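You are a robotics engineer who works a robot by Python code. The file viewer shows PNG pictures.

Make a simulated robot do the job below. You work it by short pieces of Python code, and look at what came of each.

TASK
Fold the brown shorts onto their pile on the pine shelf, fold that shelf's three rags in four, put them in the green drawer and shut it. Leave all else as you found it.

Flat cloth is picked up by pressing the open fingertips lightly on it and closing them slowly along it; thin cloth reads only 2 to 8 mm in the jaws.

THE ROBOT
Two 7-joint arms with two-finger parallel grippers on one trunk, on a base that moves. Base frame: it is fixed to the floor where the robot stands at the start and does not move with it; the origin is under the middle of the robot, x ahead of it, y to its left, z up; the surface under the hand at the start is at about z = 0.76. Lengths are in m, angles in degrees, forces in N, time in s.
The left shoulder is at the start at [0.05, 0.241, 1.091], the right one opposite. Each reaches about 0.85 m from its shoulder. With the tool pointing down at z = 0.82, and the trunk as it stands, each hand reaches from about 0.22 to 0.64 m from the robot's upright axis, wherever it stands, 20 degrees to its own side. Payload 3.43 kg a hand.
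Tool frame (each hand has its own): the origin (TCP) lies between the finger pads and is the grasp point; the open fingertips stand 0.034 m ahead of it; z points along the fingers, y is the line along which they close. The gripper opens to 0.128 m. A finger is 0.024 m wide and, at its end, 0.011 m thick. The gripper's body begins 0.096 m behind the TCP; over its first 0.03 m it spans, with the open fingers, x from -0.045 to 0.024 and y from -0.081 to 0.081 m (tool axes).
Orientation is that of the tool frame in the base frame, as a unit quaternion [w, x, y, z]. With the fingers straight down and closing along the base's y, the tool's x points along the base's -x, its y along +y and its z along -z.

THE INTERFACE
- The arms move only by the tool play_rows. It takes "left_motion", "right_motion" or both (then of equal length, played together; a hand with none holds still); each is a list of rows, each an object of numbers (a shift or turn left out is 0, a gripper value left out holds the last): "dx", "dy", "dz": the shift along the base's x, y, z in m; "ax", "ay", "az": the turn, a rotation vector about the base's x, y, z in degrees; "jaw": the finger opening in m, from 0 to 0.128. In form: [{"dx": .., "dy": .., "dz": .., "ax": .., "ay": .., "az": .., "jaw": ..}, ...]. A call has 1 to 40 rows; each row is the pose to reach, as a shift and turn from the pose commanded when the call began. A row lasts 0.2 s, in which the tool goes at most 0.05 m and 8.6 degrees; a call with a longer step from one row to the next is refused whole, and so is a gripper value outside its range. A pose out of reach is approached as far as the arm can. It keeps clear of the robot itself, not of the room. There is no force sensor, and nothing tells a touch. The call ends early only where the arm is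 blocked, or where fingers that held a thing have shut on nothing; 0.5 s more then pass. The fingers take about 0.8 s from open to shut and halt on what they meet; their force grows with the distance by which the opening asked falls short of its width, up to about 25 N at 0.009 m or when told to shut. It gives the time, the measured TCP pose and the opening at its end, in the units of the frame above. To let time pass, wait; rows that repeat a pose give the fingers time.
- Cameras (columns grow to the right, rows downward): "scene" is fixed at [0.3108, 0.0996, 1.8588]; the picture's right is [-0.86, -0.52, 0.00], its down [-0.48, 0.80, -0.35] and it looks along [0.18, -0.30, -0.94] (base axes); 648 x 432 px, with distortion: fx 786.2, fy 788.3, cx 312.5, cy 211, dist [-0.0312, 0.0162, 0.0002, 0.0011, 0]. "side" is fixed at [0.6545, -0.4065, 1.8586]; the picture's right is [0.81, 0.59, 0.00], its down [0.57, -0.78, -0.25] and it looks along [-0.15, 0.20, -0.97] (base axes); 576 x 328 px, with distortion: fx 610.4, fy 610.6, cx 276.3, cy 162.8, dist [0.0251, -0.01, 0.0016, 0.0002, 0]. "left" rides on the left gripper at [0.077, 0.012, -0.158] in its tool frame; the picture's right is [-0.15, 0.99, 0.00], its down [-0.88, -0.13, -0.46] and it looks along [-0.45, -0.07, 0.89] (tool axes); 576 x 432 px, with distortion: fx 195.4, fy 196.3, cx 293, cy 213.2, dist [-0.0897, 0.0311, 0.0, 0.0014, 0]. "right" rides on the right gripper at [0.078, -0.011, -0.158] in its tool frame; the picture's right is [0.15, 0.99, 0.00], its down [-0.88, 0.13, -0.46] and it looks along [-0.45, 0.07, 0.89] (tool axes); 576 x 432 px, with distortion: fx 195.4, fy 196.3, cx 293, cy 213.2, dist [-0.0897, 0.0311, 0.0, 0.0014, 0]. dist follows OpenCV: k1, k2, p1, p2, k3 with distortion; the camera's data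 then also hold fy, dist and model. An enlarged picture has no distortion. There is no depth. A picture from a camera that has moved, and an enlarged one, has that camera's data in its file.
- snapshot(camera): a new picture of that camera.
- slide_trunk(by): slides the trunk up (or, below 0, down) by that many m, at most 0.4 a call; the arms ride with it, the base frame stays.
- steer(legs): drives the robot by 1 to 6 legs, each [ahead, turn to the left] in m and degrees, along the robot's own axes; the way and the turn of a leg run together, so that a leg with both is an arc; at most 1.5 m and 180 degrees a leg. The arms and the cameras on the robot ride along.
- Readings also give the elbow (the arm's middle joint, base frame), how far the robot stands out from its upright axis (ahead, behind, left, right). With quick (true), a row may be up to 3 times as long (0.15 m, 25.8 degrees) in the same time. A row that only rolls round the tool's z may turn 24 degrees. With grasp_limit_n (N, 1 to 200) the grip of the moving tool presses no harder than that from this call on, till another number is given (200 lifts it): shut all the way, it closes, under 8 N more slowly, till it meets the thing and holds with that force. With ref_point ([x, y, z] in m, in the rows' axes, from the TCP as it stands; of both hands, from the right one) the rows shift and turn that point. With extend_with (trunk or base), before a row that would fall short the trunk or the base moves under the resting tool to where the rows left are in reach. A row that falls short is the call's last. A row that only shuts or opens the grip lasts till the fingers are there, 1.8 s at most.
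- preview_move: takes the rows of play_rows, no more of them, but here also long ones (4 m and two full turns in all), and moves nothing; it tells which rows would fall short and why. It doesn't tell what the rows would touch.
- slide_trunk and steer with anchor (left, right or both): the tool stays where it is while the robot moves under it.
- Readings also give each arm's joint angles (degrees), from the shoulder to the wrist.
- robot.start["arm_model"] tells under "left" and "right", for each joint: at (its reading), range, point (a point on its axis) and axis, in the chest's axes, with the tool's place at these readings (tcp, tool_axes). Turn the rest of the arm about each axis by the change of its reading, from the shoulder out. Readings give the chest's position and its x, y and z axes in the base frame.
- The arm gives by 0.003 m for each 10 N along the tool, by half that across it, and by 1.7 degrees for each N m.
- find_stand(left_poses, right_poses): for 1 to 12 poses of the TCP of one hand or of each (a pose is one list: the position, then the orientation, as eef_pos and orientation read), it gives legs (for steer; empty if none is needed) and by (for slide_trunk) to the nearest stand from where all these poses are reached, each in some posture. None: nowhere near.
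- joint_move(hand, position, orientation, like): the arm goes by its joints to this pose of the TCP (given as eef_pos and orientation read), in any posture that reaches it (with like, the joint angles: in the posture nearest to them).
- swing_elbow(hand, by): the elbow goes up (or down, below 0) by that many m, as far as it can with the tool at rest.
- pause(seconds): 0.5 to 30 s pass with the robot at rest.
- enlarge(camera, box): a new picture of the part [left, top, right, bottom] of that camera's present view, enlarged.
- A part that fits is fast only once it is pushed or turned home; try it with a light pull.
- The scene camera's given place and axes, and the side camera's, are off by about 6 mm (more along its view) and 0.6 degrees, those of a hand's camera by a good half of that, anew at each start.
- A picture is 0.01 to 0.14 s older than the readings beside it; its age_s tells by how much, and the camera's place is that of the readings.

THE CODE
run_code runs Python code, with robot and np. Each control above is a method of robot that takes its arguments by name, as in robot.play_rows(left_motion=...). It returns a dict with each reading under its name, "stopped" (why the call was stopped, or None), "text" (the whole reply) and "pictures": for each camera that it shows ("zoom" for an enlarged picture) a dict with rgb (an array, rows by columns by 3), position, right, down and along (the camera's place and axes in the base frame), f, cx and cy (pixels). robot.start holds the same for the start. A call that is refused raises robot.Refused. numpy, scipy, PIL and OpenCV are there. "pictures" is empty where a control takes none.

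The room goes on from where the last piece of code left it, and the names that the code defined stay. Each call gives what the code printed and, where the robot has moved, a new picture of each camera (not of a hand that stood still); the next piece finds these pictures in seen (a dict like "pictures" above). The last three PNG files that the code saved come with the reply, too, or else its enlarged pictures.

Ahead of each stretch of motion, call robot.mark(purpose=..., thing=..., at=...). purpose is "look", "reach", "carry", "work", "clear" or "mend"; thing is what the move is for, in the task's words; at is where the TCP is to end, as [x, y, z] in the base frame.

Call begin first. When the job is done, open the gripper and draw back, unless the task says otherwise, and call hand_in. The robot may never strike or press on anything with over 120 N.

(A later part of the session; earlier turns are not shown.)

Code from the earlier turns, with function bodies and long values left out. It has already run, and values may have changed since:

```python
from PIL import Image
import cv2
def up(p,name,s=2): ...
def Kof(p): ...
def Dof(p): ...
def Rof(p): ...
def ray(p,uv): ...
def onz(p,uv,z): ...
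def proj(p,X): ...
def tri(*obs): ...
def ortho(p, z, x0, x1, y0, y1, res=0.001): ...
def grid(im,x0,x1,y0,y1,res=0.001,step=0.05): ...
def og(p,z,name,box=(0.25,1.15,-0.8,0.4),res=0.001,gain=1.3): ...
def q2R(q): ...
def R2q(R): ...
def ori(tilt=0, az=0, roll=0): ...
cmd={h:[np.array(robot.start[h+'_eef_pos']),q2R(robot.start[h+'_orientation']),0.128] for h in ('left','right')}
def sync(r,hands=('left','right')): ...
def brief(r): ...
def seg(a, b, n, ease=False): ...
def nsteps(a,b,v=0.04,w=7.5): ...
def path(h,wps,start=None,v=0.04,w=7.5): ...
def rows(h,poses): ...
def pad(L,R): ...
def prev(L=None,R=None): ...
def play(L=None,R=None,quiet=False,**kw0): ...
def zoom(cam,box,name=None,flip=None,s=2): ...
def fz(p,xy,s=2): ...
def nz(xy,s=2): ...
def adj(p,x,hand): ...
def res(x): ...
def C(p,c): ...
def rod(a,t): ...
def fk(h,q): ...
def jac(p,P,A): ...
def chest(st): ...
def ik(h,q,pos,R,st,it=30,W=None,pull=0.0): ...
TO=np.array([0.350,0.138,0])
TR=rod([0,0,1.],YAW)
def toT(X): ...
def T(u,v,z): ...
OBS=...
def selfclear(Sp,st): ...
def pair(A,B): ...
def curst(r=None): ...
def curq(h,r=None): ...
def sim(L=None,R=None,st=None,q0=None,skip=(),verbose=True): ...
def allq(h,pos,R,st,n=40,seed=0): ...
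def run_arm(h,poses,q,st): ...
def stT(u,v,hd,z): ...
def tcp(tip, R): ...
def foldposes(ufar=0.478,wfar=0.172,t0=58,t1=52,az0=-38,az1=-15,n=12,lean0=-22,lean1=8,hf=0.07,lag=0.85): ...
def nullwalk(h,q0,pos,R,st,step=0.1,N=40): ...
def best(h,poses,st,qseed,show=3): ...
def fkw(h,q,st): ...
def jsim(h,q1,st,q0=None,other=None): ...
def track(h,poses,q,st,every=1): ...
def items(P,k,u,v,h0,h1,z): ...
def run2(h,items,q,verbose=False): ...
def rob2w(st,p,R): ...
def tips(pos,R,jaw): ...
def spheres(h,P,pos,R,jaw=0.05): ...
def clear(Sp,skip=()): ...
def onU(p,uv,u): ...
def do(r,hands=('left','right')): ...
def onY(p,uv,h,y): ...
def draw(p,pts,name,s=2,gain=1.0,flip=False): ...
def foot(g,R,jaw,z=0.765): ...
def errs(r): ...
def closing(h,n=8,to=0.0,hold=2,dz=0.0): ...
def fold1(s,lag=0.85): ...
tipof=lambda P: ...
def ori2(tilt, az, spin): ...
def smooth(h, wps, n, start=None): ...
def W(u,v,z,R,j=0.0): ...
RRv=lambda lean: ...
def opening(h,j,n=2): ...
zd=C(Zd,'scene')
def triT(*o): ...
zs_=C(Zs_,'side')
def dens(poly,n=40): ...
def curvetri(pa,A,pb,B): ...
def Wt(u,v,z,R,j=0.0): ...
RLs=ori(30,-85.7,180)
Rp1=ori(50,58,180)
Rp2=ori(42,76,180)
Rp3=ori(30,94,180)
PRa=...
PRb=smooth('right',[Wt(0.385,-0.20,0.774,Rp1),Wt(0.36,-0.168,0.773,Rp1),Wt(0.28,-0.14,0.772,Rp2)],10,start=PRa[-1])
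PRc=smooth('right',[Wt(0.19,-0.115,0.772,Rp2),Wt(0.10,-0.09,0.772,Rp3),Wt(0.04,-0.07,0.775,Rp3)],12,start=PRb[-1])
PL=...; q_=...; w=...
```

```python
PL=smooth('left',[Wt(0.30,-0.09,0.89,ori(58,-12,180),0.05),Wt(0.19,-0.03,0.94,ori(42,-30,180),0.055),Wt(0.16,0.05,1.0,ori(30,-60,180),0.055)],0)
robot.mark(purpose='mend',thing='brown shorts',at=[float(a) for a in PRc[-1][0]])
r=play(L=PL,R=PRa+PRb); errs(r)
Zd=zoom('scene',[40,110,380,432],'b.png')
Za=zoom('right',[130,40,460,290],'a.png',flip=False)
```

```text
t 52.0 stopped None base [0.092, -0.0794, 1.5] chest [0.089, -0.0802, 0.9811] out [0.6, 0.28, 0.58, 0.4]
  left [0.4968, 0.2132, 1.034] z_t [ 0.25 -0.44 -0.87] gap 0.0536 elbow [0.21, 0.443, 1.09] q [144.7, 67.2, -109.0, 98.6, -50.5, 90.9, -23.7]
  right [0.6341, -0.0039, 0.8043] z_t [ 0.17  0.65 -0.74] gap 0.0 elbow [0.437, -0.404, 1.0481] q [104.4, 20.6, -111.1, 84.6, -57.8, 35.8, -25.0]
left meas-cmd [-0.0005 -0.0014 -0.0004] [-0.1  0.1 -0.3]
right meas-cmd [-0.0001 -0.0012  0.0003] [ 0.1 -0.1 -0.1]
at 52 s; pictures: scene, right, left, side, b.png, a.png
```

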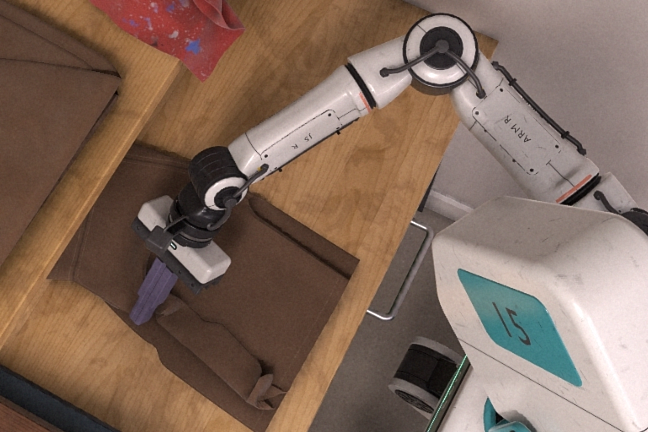

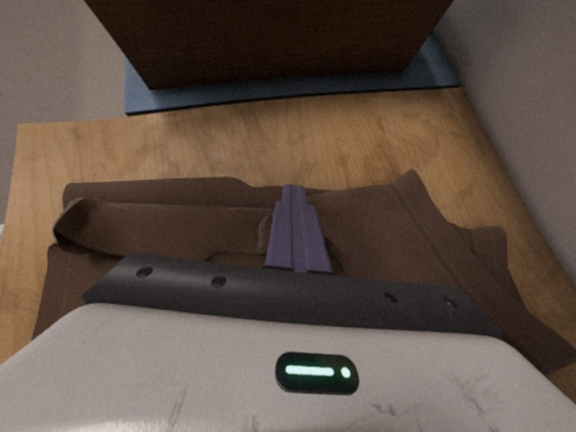

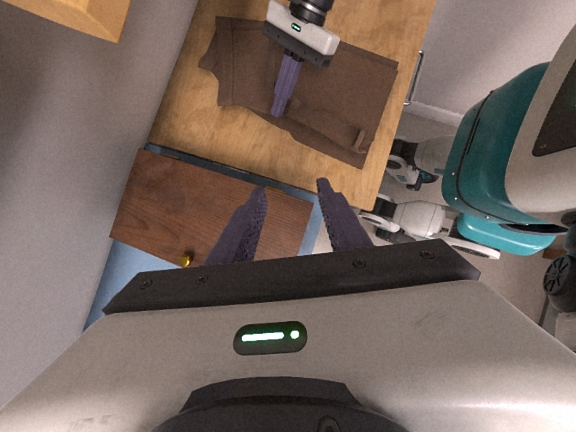

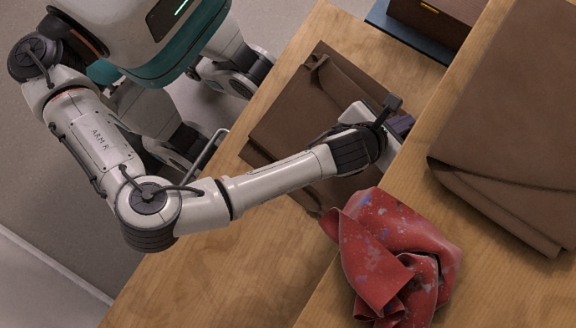

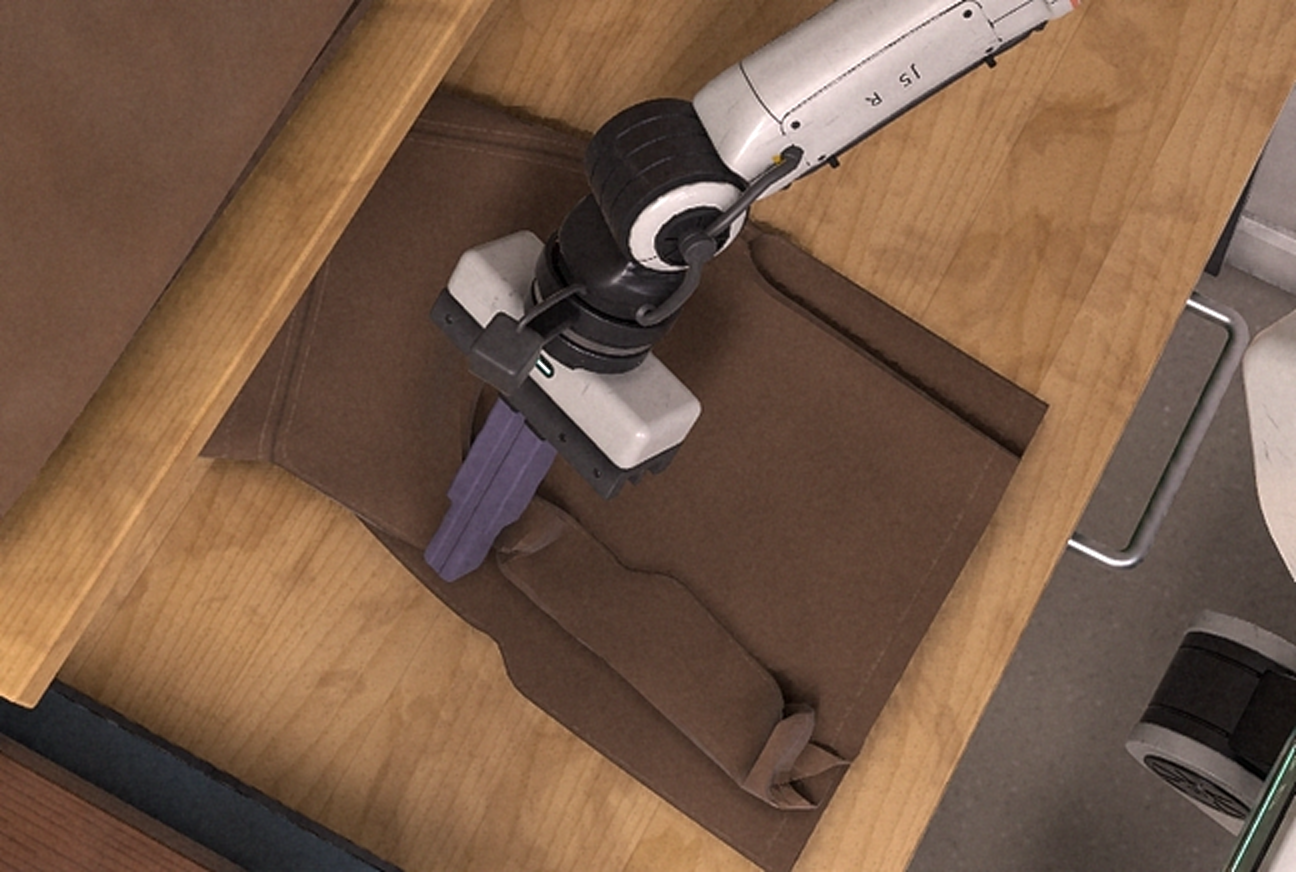

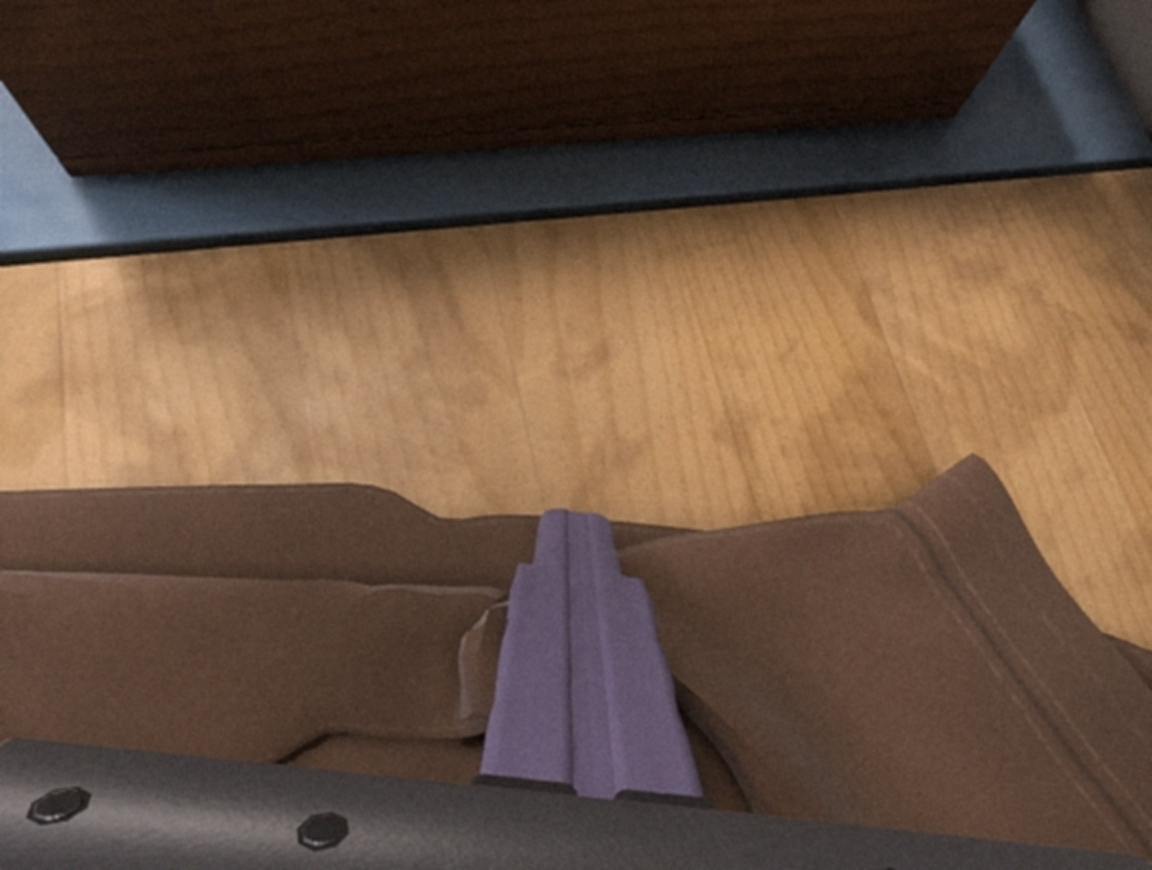

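```python
def orthoT(p,z,box,res=0.0006):
    u0,u1,v0,v1=box; us=np.arange(u1,u0,-res); vs=np.arange(v1,v0,-res)
    UU,VV=np.meshgrid(us,vs,indexing='ij'); X=np.stack([UU.ravel(),VV.ravel(),np.full(UU.size,z)],1)@TR.T+TO
    uv=proj(p,X).reshape(*UU.shape,2).astype(np.float32)
    return cv2.remap(p['rgb'],uv[...,0],uv[...,1],cv2.INTER_CUBIC)
def ogT(p,z,name,box=(-0.02,0.6,-0.55,0.05),res=0.0006,gain=1.5):
    im=np.clip(orthoT(p,z,box,res)*float(gain),0,255).astype(np.uint8); Image.fromarray(grid(im,*box,res)).save(name)
Zl_=zoom('left',[185,0,415,175],'a.png',flip=False); ogT(C(Zl_,'left'),0.768,'b.png'); ogT(C(Zd,'scene'),0.768,'c.png')
```

```text
at 52 s; pictures: a.png, b.png, c.png
```

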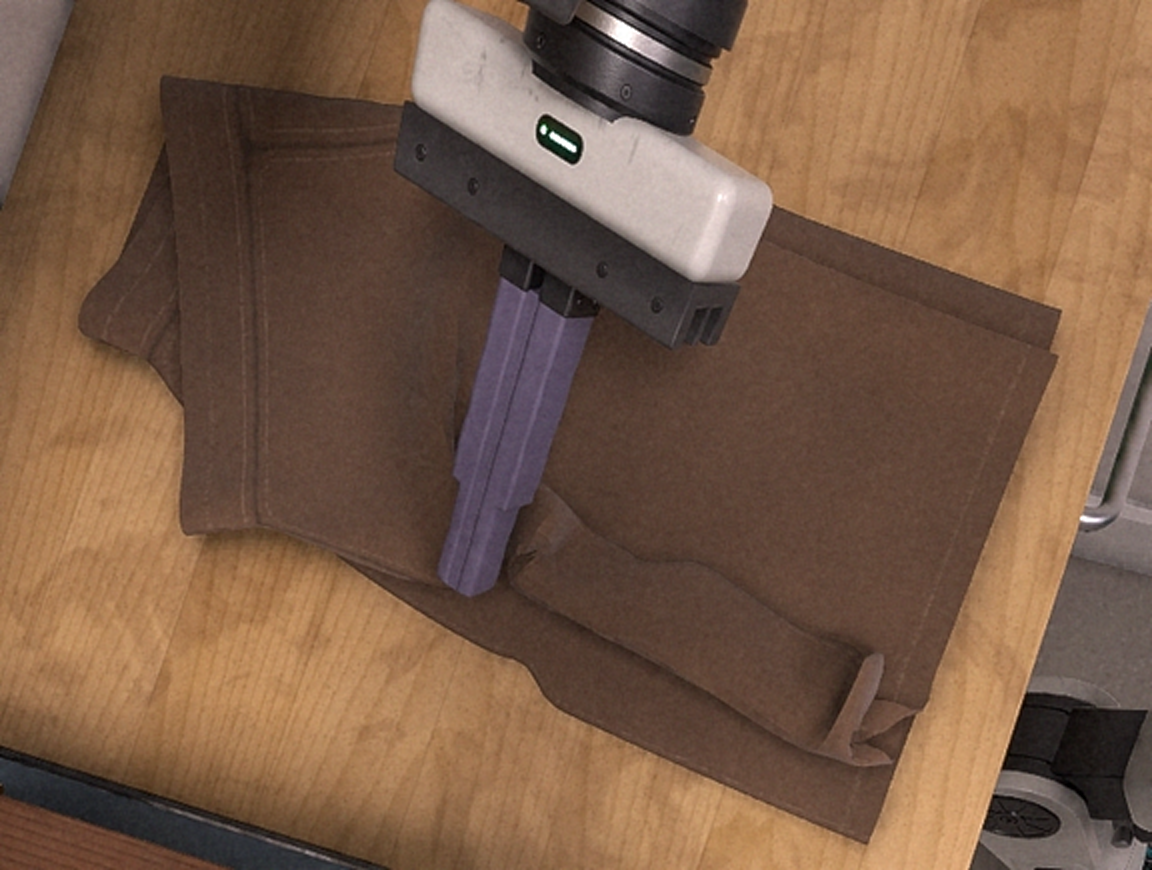

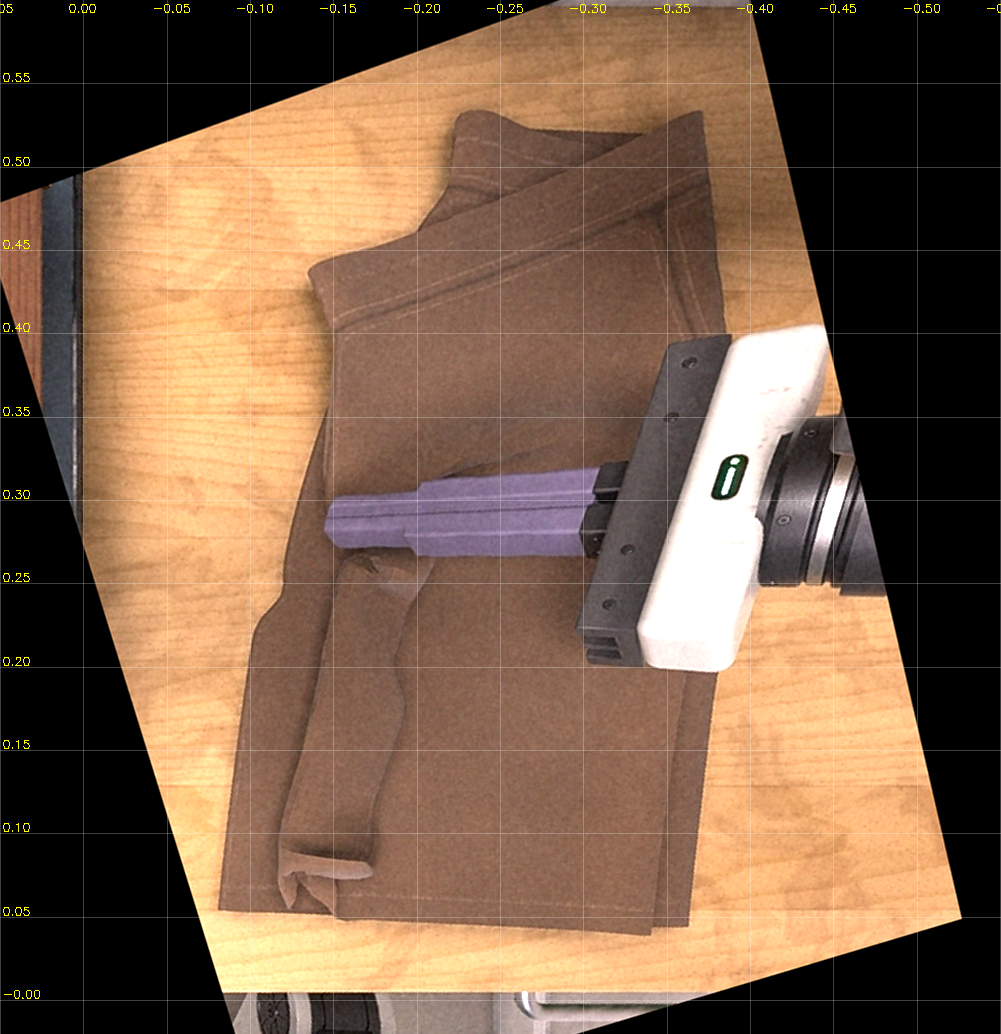

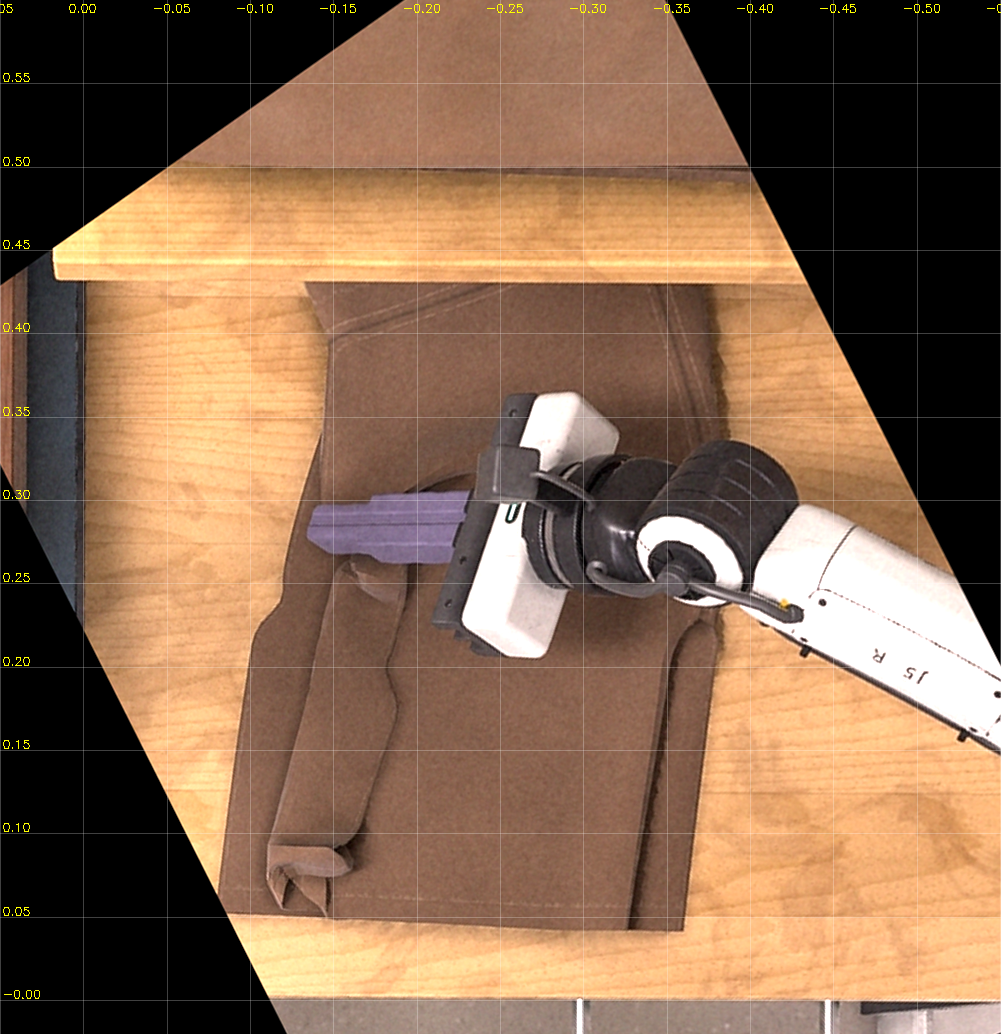

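```python
zl_=C(Zl_,'left')
print('pleat end',triT((zl_,nz((877,655))),(zs_,nz((368,190))),(zd,nz((808,708))) ))
print('pleat start',triT((zl_,nz((835,738))),(zs_,nz((440,100)))))
print('corner',triT((zl_,nz((920,710))),(zs_,nz((332,135)))))
print('waist corner',triT((zl_,nz((187,533))),(C(Za,'right'),nz((975,455)))),'band low',triT((zl_,nz((258,527))),(C(Za,'right'),nz((898,510)))))
RW=ori(57,45,180); RH=lambda t: ori(t,-85.7,180)
PR=smooth('right',[Wt(0.285,-0.15,0.815,ori(46,70,180),0.0),Wt(0.36,-0.165,0.815,ori(54,52,180),0.04),Wt(0.417,-0.172,0.80,RW,0.044)],0)
PL=smooth('left',[Wt(0.10,-0.06,0.93,RH(5),0.05),Wt(0.08,-0.16,0.84,RH(-25),0.04)],0)
print(len(PL),len(PR))
q_,w=sim(L=PL,R=PR); print(w['pair'])
PR2=smooth('right',[Wt(0.417,-0.172,0.762,RW,0.044),Wt(0.46,-0.2,0.79,ori(58,35,180)),Wt(0.505,-0.25,0.775,ori(58,24,180))],14,start=PR[-1])
PL2=smooth('left',[Wt(0.08,-0.15,0.782,RH(-25),0.04),Wt(0.08,-0.13,0.83,RH(15)),Wt(0.075,-0.09,0.79,RH(62))],14,start=PL[-1])
q2_,w=sim(L=PL2,R=PR2,q0=q_); print(w['pair'])
```

```text
pleat end (array([ 0.0787, -0.1604,  0.7873]), array([0.0019, 0.0026, 0.0024]))
pleat start (array([ 0.0849, -0.1155,  0.794 ]), array([0.0027, 0.0027]))
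corner (array([ 0.0511, -0.146 ,  0.7794]), array([0.0009, 0.0009]))
waist corner (array([ 0.43  , -0.1307,  0.78  ]), array([0.0014, 0.0014])) band low (array([ 0.3965, -0.145 ,  0.7767]), array([0.001, 0.001]))
11 6
{'r.lim': (3.185, 5), 'r.red': (0.017, 0), 'pair': (0.04, 10)} n 11
  q {'left': array([ 132.,   -1., -114.,   94.,  -50.,   94.,   -9.]), 'right': array([ 118.,    5., -144.,   78.,  -68.,   -2.,   25.])}
(0.04, 10)
{'l.box': (-0.033, 14), 'r.lim': (1.739, 14), 'r.table': (0.046, 2), 'pair': (0.048, 0)} n 15
  q {'left': array([ 103.,   83., -116.,  126.,  -35.,   45.,  -77.]), 'right': array([ 110.,    2., -145.,   62.,   56.,  -10.,  -90.])}
(0.048, 0)
at 52 s; pictures: none, as the robot has not moved
```

```python
RW=ori(52,68,180); RHe=ori(55,-66,180)
PR=smooth('right',[Wt(0.29,-0.145,0.805,ori(48,72,180),0.0),Wt(0.36,-0.155,0.805,ori(52,68,180),0.04),Wt(0.411,-0.160,0.80,RW,0.042)],0)
PL=smooth('left',[Wt(0.10,-0.06,0.93,RH(5),0.05),Wt(0.08,-0.155,0.835,RH(-25),0.04)],0)
q_,w=sim(L=PL,R=PR); print(w['pair'])
PR2=smooth('right',[Wt(0.411,-0.160,0.762,RW,0.044),Wt(0.46,-0.2,0.79,ori(56,55,180)),Wt(0.497,-0.243,0.775,ori(60,44,180))],14,start=PR[-1])
PL2=smooth('left',[Wt(0.08,-0.15,0.782,RH(-25),0.04),Wt(0.08,-0.13,0.83,RH(15)),Wt(0.075,-0.095,0.79,RHe)],14,start=PL[-1])
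q2_,w=sim(L=PL2,R=PR2,q0=q_); print(w['pair'])
track('right',PR+PR2,curq('right'),curst(),every=3);
```

```text
{'r.red': (0.026, 0)} n 11
  q {'left': array([ 132.,   -0., -114.,   96.,  -51.,   93.,   -9.]), 'right': array([ 93.,  14., -98.,  54., -50.,  42., -43.])}
(0.087, 10)
{'l.err': (-0.007, 13), 'l.lim': (1.867, 12), 'l.box': (-0.016, 13)} n 14
  q {'left': array([ 115.,   90., -123.,  142.,  -73.,   34.,  -28.]), 'right': array([  92.,   18., -109.,   54.,  -56.,   18.,  -25.])}
(0.093, 0)
0 el [ 0.04 -0.56  1.06] wr [ 0.21 -0.33  0.99] [ 106.   24. -111.   88.  -58.   32.  -22.] {'red': 0.026} 0.0
3 el [ 0.05 -0.54  1.01] wr [ 0.28 -0.35  0.98] [  96.   19. -102.   67.  -53.   36.  -36.] {'red': 0.035} 0.0
6 el [ 0.06 -0.51  0.98] wr [ 0.32 -0.35  0.94] [ 90.  14. -98.  53. -50.  40. -46.] {} 0.0
9 el [ 0.06 -0.52  0.98] wr [ 0.31 -0.35  0.94] [  91.   15. -101.   56.  -52.   34.  -40.] {} 0.0
12 el [ 0.06 -0.52  0.99] wr [ 0.32 -0.37  0.95] [  92.   16. -102.   54.  -53.   31.  -36.] {} 0.0
15 el [ 0.06 -0.53  0.99] wr [ 0.32 -0.38  0.94] [  92.   17. -105.   54.  -54.   25.  -30.] {} 0.0
18 el [ 0.06 -0.53  0.98] wr [ 0.32 -0.39  0.92] [  92.   18. -109.   54.  -56.   18.  -25.] {} 0.0
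at 52 s; pictures: none, as the robot has not moved
```

```python
for RHe in (ori(45,-80,180),ori(50,-86,180),ori(48,-72,180)):
    PL2=smooth('left',[Wt(0.08,-0.15,0.782,RH(-25),0.04),Wt(0.08,-0.13,0.83,RH(15)),Wt(0.075,-0.095,0.79,RHe)],14,start=PL[-1])
    q2_,w=sim(L=PL2,R=PR2,q0=q_)
robot.mark(purpose='mend',thing='brown shorts',at=[float(a) for a in PR[-1][0]])
r=play(L=PL,R=PR); errs(r)
Za=zoom('right',[170,100,410,280],'a.png',flip=False)
Zb=zoom('left',[190,90,400,250],'b.png',flip=False)
```

```text
{'l.box': (-0.018, 13)} n 14
  q {'left': array([ 117.,   78., -118.,  134.,  -60.,   47.,  -39.]), 'right': array([  92.,   18., -109.,   54.,  -56.,   18.,  -25.])}
{'l.box': (-0.028, 13)} n 14
  q {'left': array([ 111.,   78., -115.,  129.,  -50.,   48.,  -55.]), 'right': array([  92.,   18., -109.,   54.,  -56.,   18.,  -25.])}
{'l.lim': (4.662, 13), 'l.box': (-0.024, 13)} n 14
  q {'left': array([ 120.,   83., -122.,  139.,  -69.,   41.,  -28.]), 'right': array([  92.,   18., -109.,   54.,  -56.,   18.,  -25.])}
t 55.0 stopped None base [0.092, -0.0794, 1.5] chest [0.0889, -0.0802, 0.9812] out [0.72, 0.28, 0.3, 0.36]
  left [0.4421, -0.026, 0.8694] z_t [-0.04  0.42 -0.91] gap 0.0395 elbow [0.371, 0.148, 1.18] q [131.3, -0.3, -113.5, 95.3, -51.1, 93.5, -8.2]
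  right [0.7615, -0.0165, 0.8295] z_t [ 0.3   0.73 -0.62] gap 0.0406 elbow [0.452, -0.369, 0.994] q [92.8, 14.2, -97.6, 53.7, -51.2, 42.2, -42.7]
left meas-cmd [-0.0004 -0.0011 -0.0006] [-0.   0.2  0.1]
right meas-cmd [-0.0003 -0.0009  0.0007] [-0.1  0.2 -0.2]
at 55 s; pictures: scene, right, left, side, a.png, b.png
```

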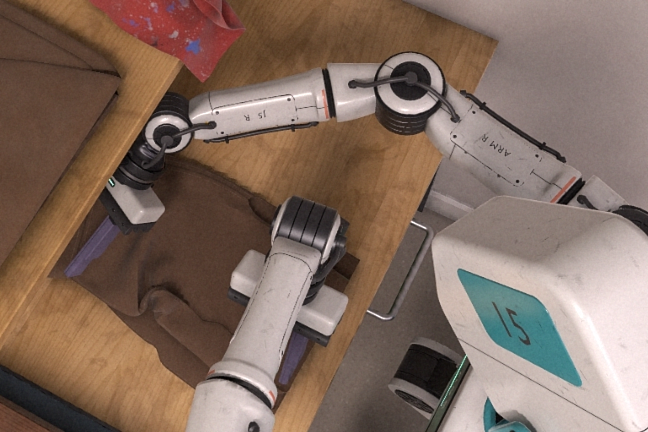

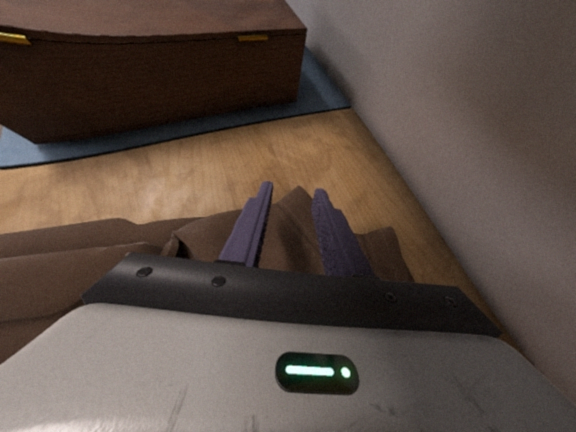

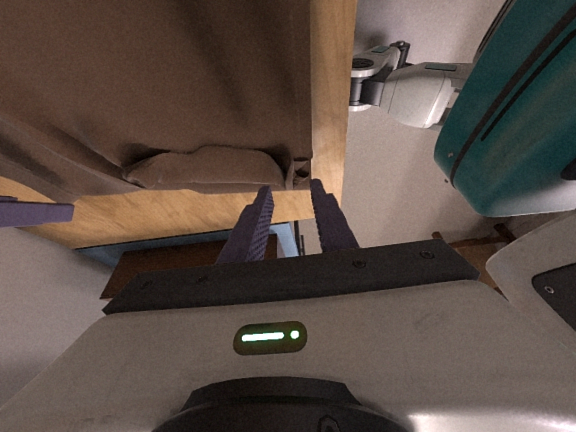

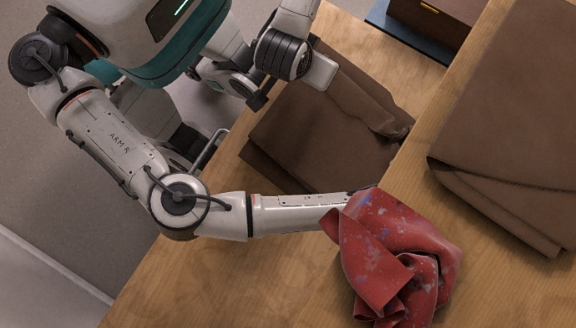

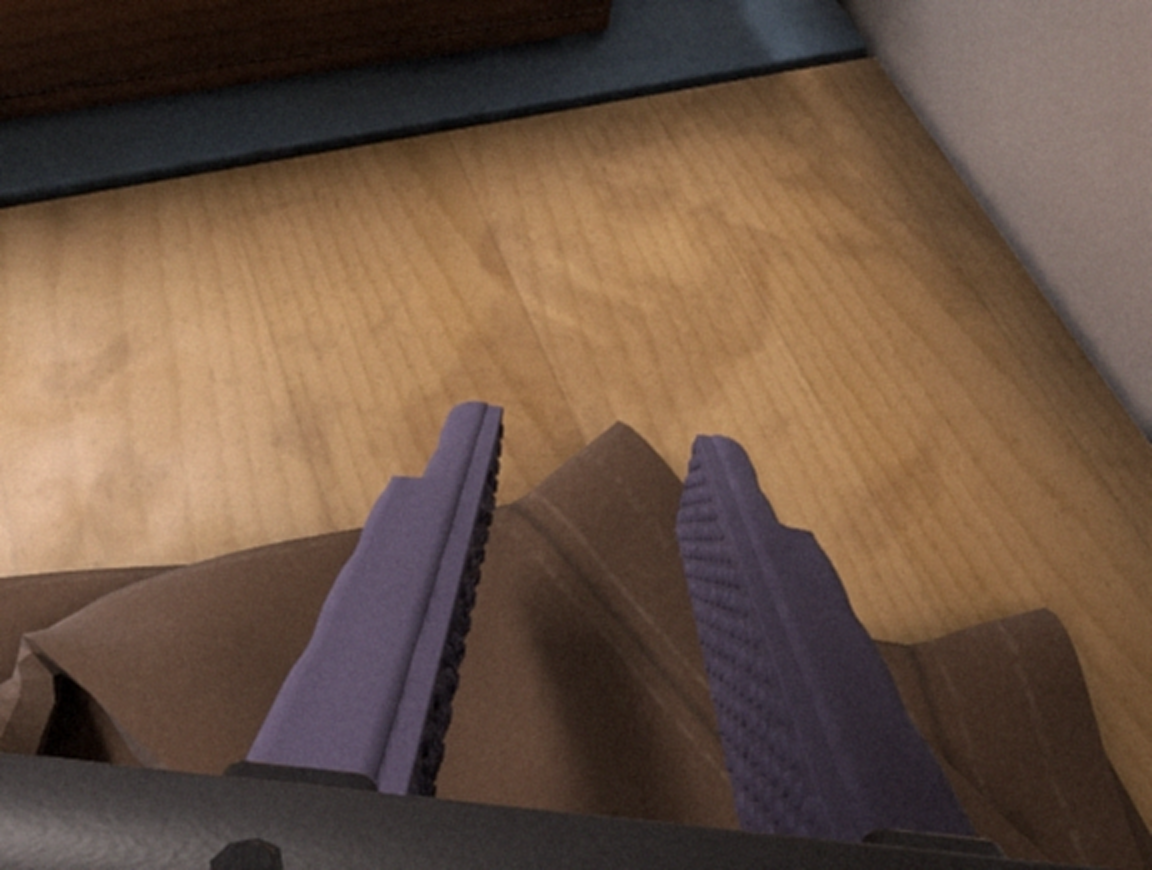

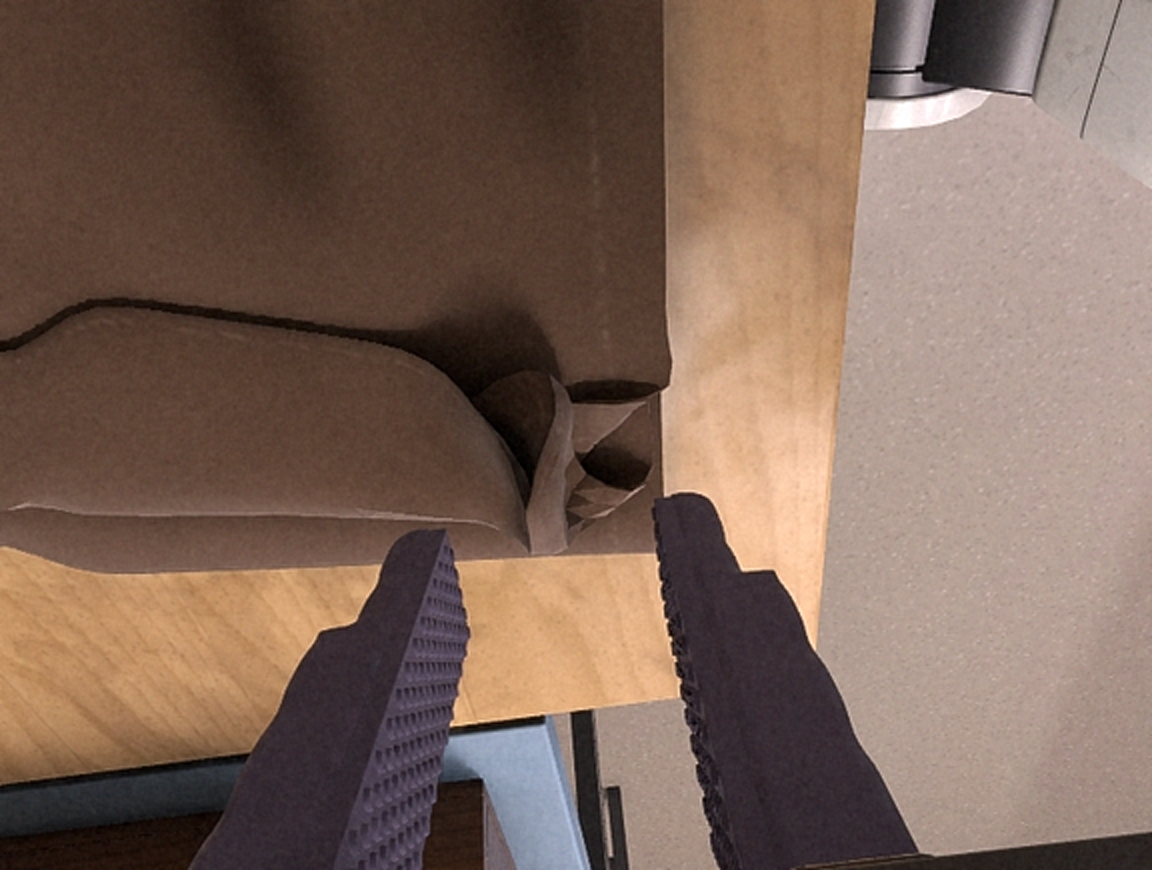

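```python
zb=C(Zb,'left')
print('pleat end',triT((zl_,nz((877,655))),(zs_,nz((368,190))),(zb,nz((555,375)))),'start',triT((zs_,nz((440,100))),(zb,nz((547,548))),(zl_,nz((835,738)))),'corner',triT((zs_,nz((332,135))),(zb,nz((668,386))),(zl_,nz((920,710)))))
RHe=ori(45,-80,180)
PL2=smooth('left',[Wt(0.08,-0.15,0.782,RH(-25),0.04),Wt(0.08,-0.13,0.83,RH(15)),Wt(0.075,-0.095,0.79,RHe)],14)
q=track('left',PL2,curq('left'),curst(),every=3)
p,R,P=fkw('left',q,curst()); Sp=spheres('left',P,p,R); X=toT(Sp[:,:3]); lo,hi=OBS['box']
print(np.c_[X,np.linalg.norm(np.maximum(np.maximum(lo-X,X-hi),0),axis=1)-Sp[:,3]].round(3))
```

```text
pleat end (array([ 0.0776, -0.1632,  0.7829]), array([0.0022, 0.0033, 0.0024])) start (array([ 0.0851, -0.1163,  0.7909]), array([0.0039, 0.0021, 0.0022])) corner (array([ 0.0501, -0.1477,  0.7737]), array([0.0037, 0.003 , 0.0013]))
0 el [0.03 0.   1.16] wr [ 0.08 -0.27  1.04] [ 128.   -1. -116.   98.  -54.   88.   -6.] {} 0.0
3 el [0.03 0.08 1.17] wr [ 0.08 -0.2   1.06] [ 129.   12. -115.  109.  -57.   78.   -6.] {} 0.0
6 el [0.01 0.17 1.15] wr [ 0.08 -0.11  1.09] [ 131.   31. -112.  118.  -58.   71.  -12.] {} 0.0
9 el [-0.03  0.26  1.11] wr [ 0.08 -0.02  1.08] [ 128.   51. -112.  126.  -59.   62.  -18.] {} 0.0
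12 el [-0.1   0.32  1.03] wr [0.06 0.07 1.02] [ 121.   71. -115.  133.  -62.   51.  -31.] {'box': 0.009} 0.0
13 el [-0.12  0.34  1.01] wr [0.06 0.09 0.99] [ 117.   78. -117.  134.  -61.   47.  -38.] {'box': -0.018} 0.0001
[[-0.187  0.129  0.99   0.248]
 [-0.171  0.181  0.995  0.234]
 [-0.155  0.232  1.     0.223]
 [-0.139  0.284  1.005  0.218]
 [-0.123  0.336  1.01   0.215]
 [-0.093  0.295  1.006  0.187]
 [-0.062  0.254  1.002  0.154]
 [-0.032  0.213  0.999  0.125]
 [-0.001  0.172  0.995  0.102]
 [ 0.029  0.131  0.991  0.08 ]
 [ 0.056  0.095  0.988  0.05 ]
 [ 0.06   0.056  0.948  0.022]
 [ 0.009  0.011  0.91   0.06 ]
 [ 0.119  0.022  0.91  -0.018]
 [ 0.063  0.027  0.892  0.007]
 [ 0.066 -0.01   0.993  0.08 ]
 [ 0.034 -0.032  0.864  0.07 ]
 [ 0.103 -0.025  0.864  0.031]
 [ 0.043 -0.09   0.806  0.113]
 [ 0.04  -0.06   0.835  0.089]
 [ 0.105 -0.083  0.806  0.093]
 [ 0.102 -0.054  0.835  0.064]]
at 55 s; pictures: none, as the robot has not moved
```

```python
OBS['box']=([0.116,0.026,0.6],[0.48,0.2,0.891])
def bodyclear(P,names=('box',)):
    g=np.array([[x,y,z] for x in(-0.026,0,0.026) for y in np.linspace(-0.085,0.085,9) for z in np.linspace(-0.096,-0.16,4)]+[[-0.047,y,z] for y in(-0.02,0.02) for z in(-0.096,-0.135)])
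    X=toT(P[0]+P[1].apply(g)); return {n:round(float(np.linalg.norm(np.maximum(np.maximum(OBS[n][0]-X,X-OBS[n][1]),0),axis=1).min()),3) for n in names}
for t,az,v,z in [(45,-80,-0.11,0.79),(45,-65,-0.11,0.79),(40,-70,-0.11,0.79),(45,-60,-0.115,0.79),(50,-65,-0.115,0.80),(38,-65,-0.105,0.785)]:
    P=Wt(0.08,v,z,ori(t,az,180)); q,e,_=ik('left',curq('left'),P[0],P[1],curst(),it=100); print(t,az,v,z,bodyclear(P),round(e,4),np.degrees(q).round())
RHs=RH(-32)
PL=smooth('left',[Wt(0.081,-0.150,0.80,RHs,0.036),Wt(0.081,-0.147,0.773,RHs,0.036)],5)
PR=seg(cmd['right'],Wt(0.411,-0.161,0.7615,RW,0.042),5,True)
q_,w=sim(L=PL,R=PR)
r=play(L=PL,R=PR); errs(r)
Za=zoom('right',[200,110,380,245],'a.png',flip=False)
Zb=zoom('left',[200,110,380,245],'b.png',flip=False)
```

```text
45 -80 -0.11 0.79 {'box': 0.003} 0.0 [ 111.   75. -112.  133.  -63.   46.  -35.]
45 -65 -0.11 0.79 {'box': 0.001} 0.2096 [ 86.  57. -82.  95. -66.  58. -36.]
40 -70 -0.11 0.79 {'box': 0.005} 0.1894 [ 90.  53. -83.  95. -67.  64. -34.]
45 -60 -0.115 0.79 {'box': 0.009} 0.226 [ 85.  54. -80.  95. -72.  56. -27.]
50 -65 -0.115 0.8 {'box': 0.002} 0.2137 [ 87.  59. -86.  95. -59.  52. -43.]
38 -65 -0.105 0.785 {'box': 0.003} 0.2014 [ 88.  52. -79.  95. -73.  66. -26.]
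{'r.red': (0.045, 0)} n 5
  q {'left': array([ 125.,   -7., -120.,   94.,  -55.,   91.,   -5.]), 'right': array([ 89.,  14., -98.,  53., -51.,  40., -46.])}
t 56.4 stopped None base [0.092, -0.0794, 1.5] chest [0.0885, -0.0803, 0.9815] out [0.72, 0.28, 0.3, 0.36]
  left [0.4422, -0.0211, 0.8062] z_t [-0.04  0.53 -0.85] gap 0.0364 elbow [0.389, 0.111, 1.15] q [125.3, -7.6, -119.9, 94.2, -54.5, 90.9, -5.3]
  right [0.7621, -0.0174, 0.7936] z_t [ 0.3   0.73 -0.61] gap 0.0406 elbow [0.452, -0.368, 0.972] q [88.7, 14.0, -97.2, 53.0, -51.7, 39.8, -45.7]
left meas-cmd [-0.0009 -0.0006 -0.0009] [-0.   0.   0.1]
right meas-cmd [ 0.0002 -0.0008  0.0033] [ 0.1 -0.1 -0.2]
at 56 s; pictures: scene, right, left, side, a.png, b.png
```

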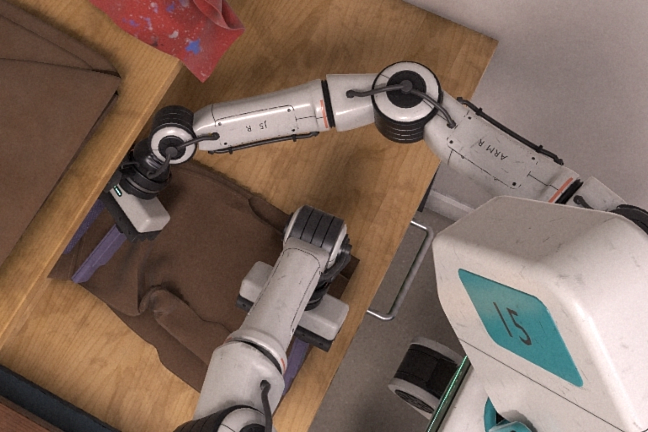

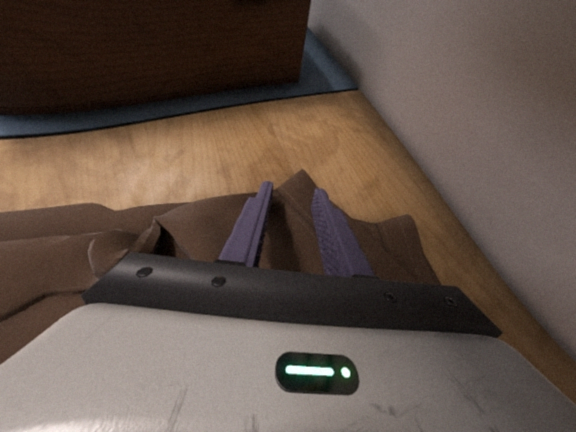

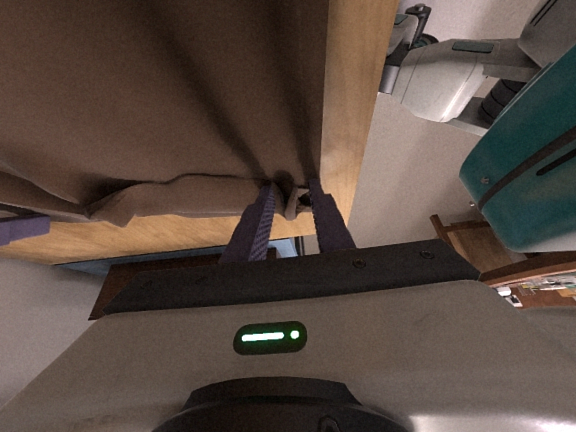

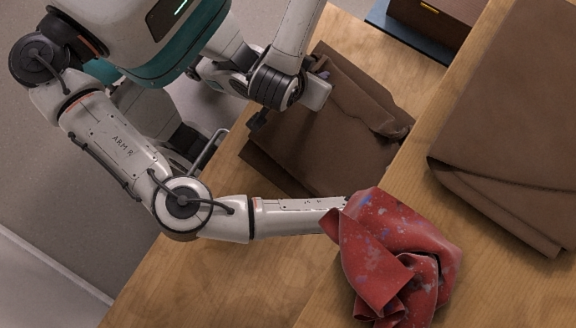

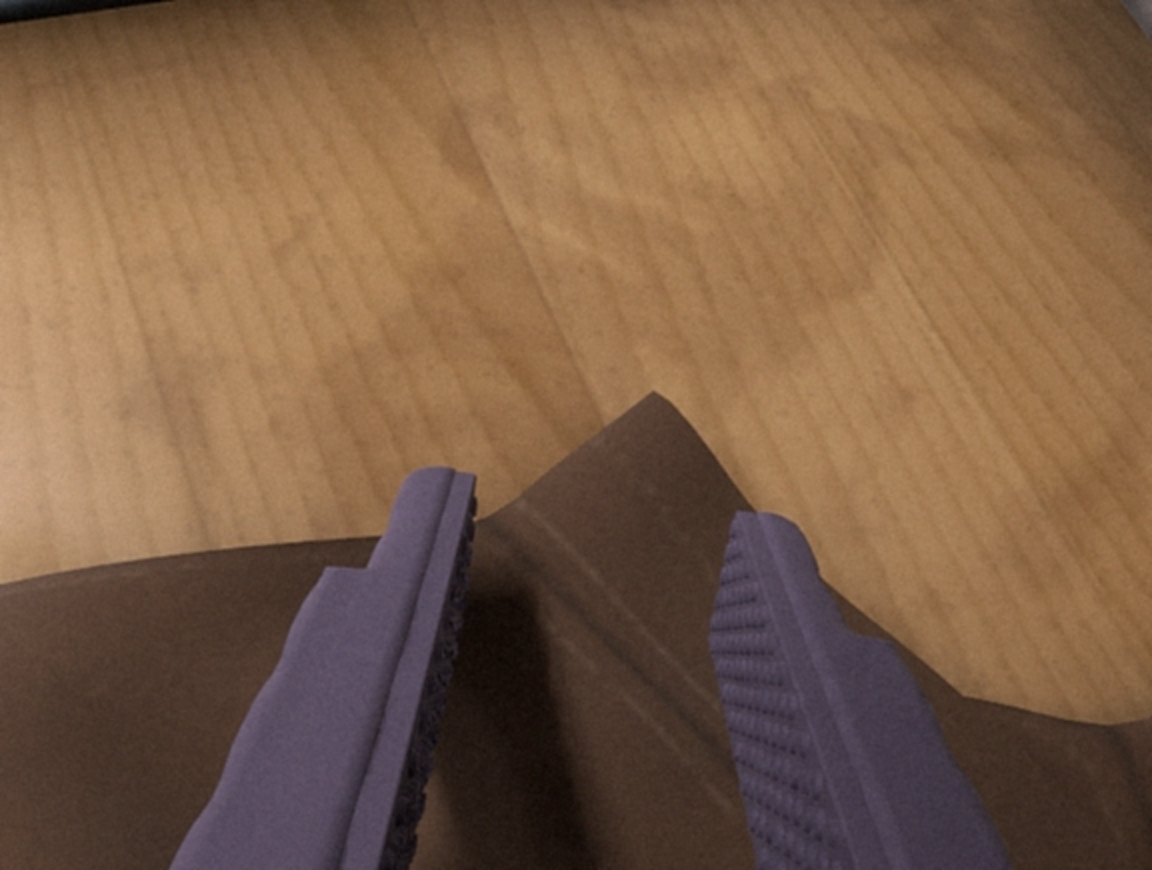

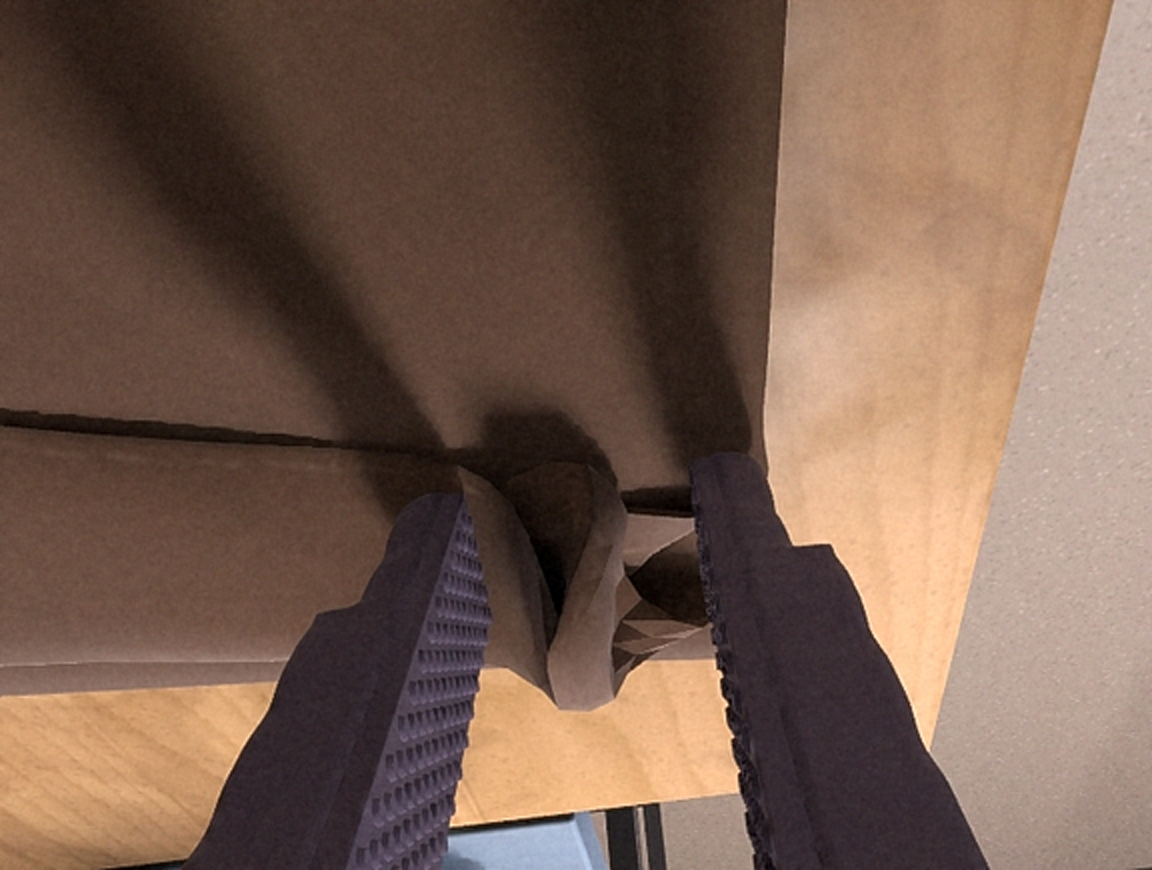

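```python
for t,az,v,z in [(35,-86,-0.11,0.79),(40,-86,-0.11,0.79),(40,-100,-0.11,0.79),(45,-100,-0.11,0.79),(45,-110,-0.11,0.79),(55,-86,-0.12,0.85),(65,-86,-0.13,0.87)]:
    P=Wt(0.08,v,z,ori(t,az,180)); print(t,az,v,z,bodyclear(P))
def closing(h,n=5,to=0.0,hold=1,dz=0.0):
    p,R,j=cmd[h]; return [(p+np.array([0,0,dz*min(1,(i+1)/2)]),R,j+(to-j)*min(1,(i+1)/n)) for i in range(n+hold)]
r=play(L=closing('left',4),R=closing('right',4)); errs(r)
Za=zoom('right',[200,110,380,245],'a.png',flip=False)
Zb=zoom('left',[200,110,380,245],'b.png',flip=False)
```

```text
35 -86 -0.11 0.79 {'box': 0.022}
40 -86 -0.11 0.79 {'box': 0.016}
40 -100 -0.11 0.79 {'box': 0.005}
45 -100 -0.11 0.79 {'box': 0.0}
45 -110 -0.11 0.79 {'box': 0.0}
55 -86 -0.12 0.85 {'box': 0.02}
65 -86 -0.13 0.87 {'box': 0.023}
t 63.2 stopped None base [0.092, -0.0794, 1.5] chest [0.0887, -0.0803, 0.9814] out [0.71, 0.28, 0.3, 0.36]
  left [0.4424, -0.0216, 0.8072] z_t [-0.04  0.53 -0.85] gap 0.0056 elbow [0.388, 0.11, 1.15] q [125.5, -7.6, -119.8, 94.2, -54.5, 91.0, -5.2]
  right [0.7631, -0.0182, 0.7937] z_t [ 0.3   0.73 -0.61] gap 0.0046 elbow [0.452, -0.368, 0.972] q [88.8, 14.1, -97.3, 53.1, -51.9, 39.6, -45.5]
left meas-cmd [-0.0007 -0.0011  0.0001] [-0.  -0.2  0.1]
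right meas-cmd [ 0.0012 -0.0016  0.0034] [ 0.2 -0.2 -0.5]
at 63 s; pictures: scene, right, left, side, a.png, b.png
```

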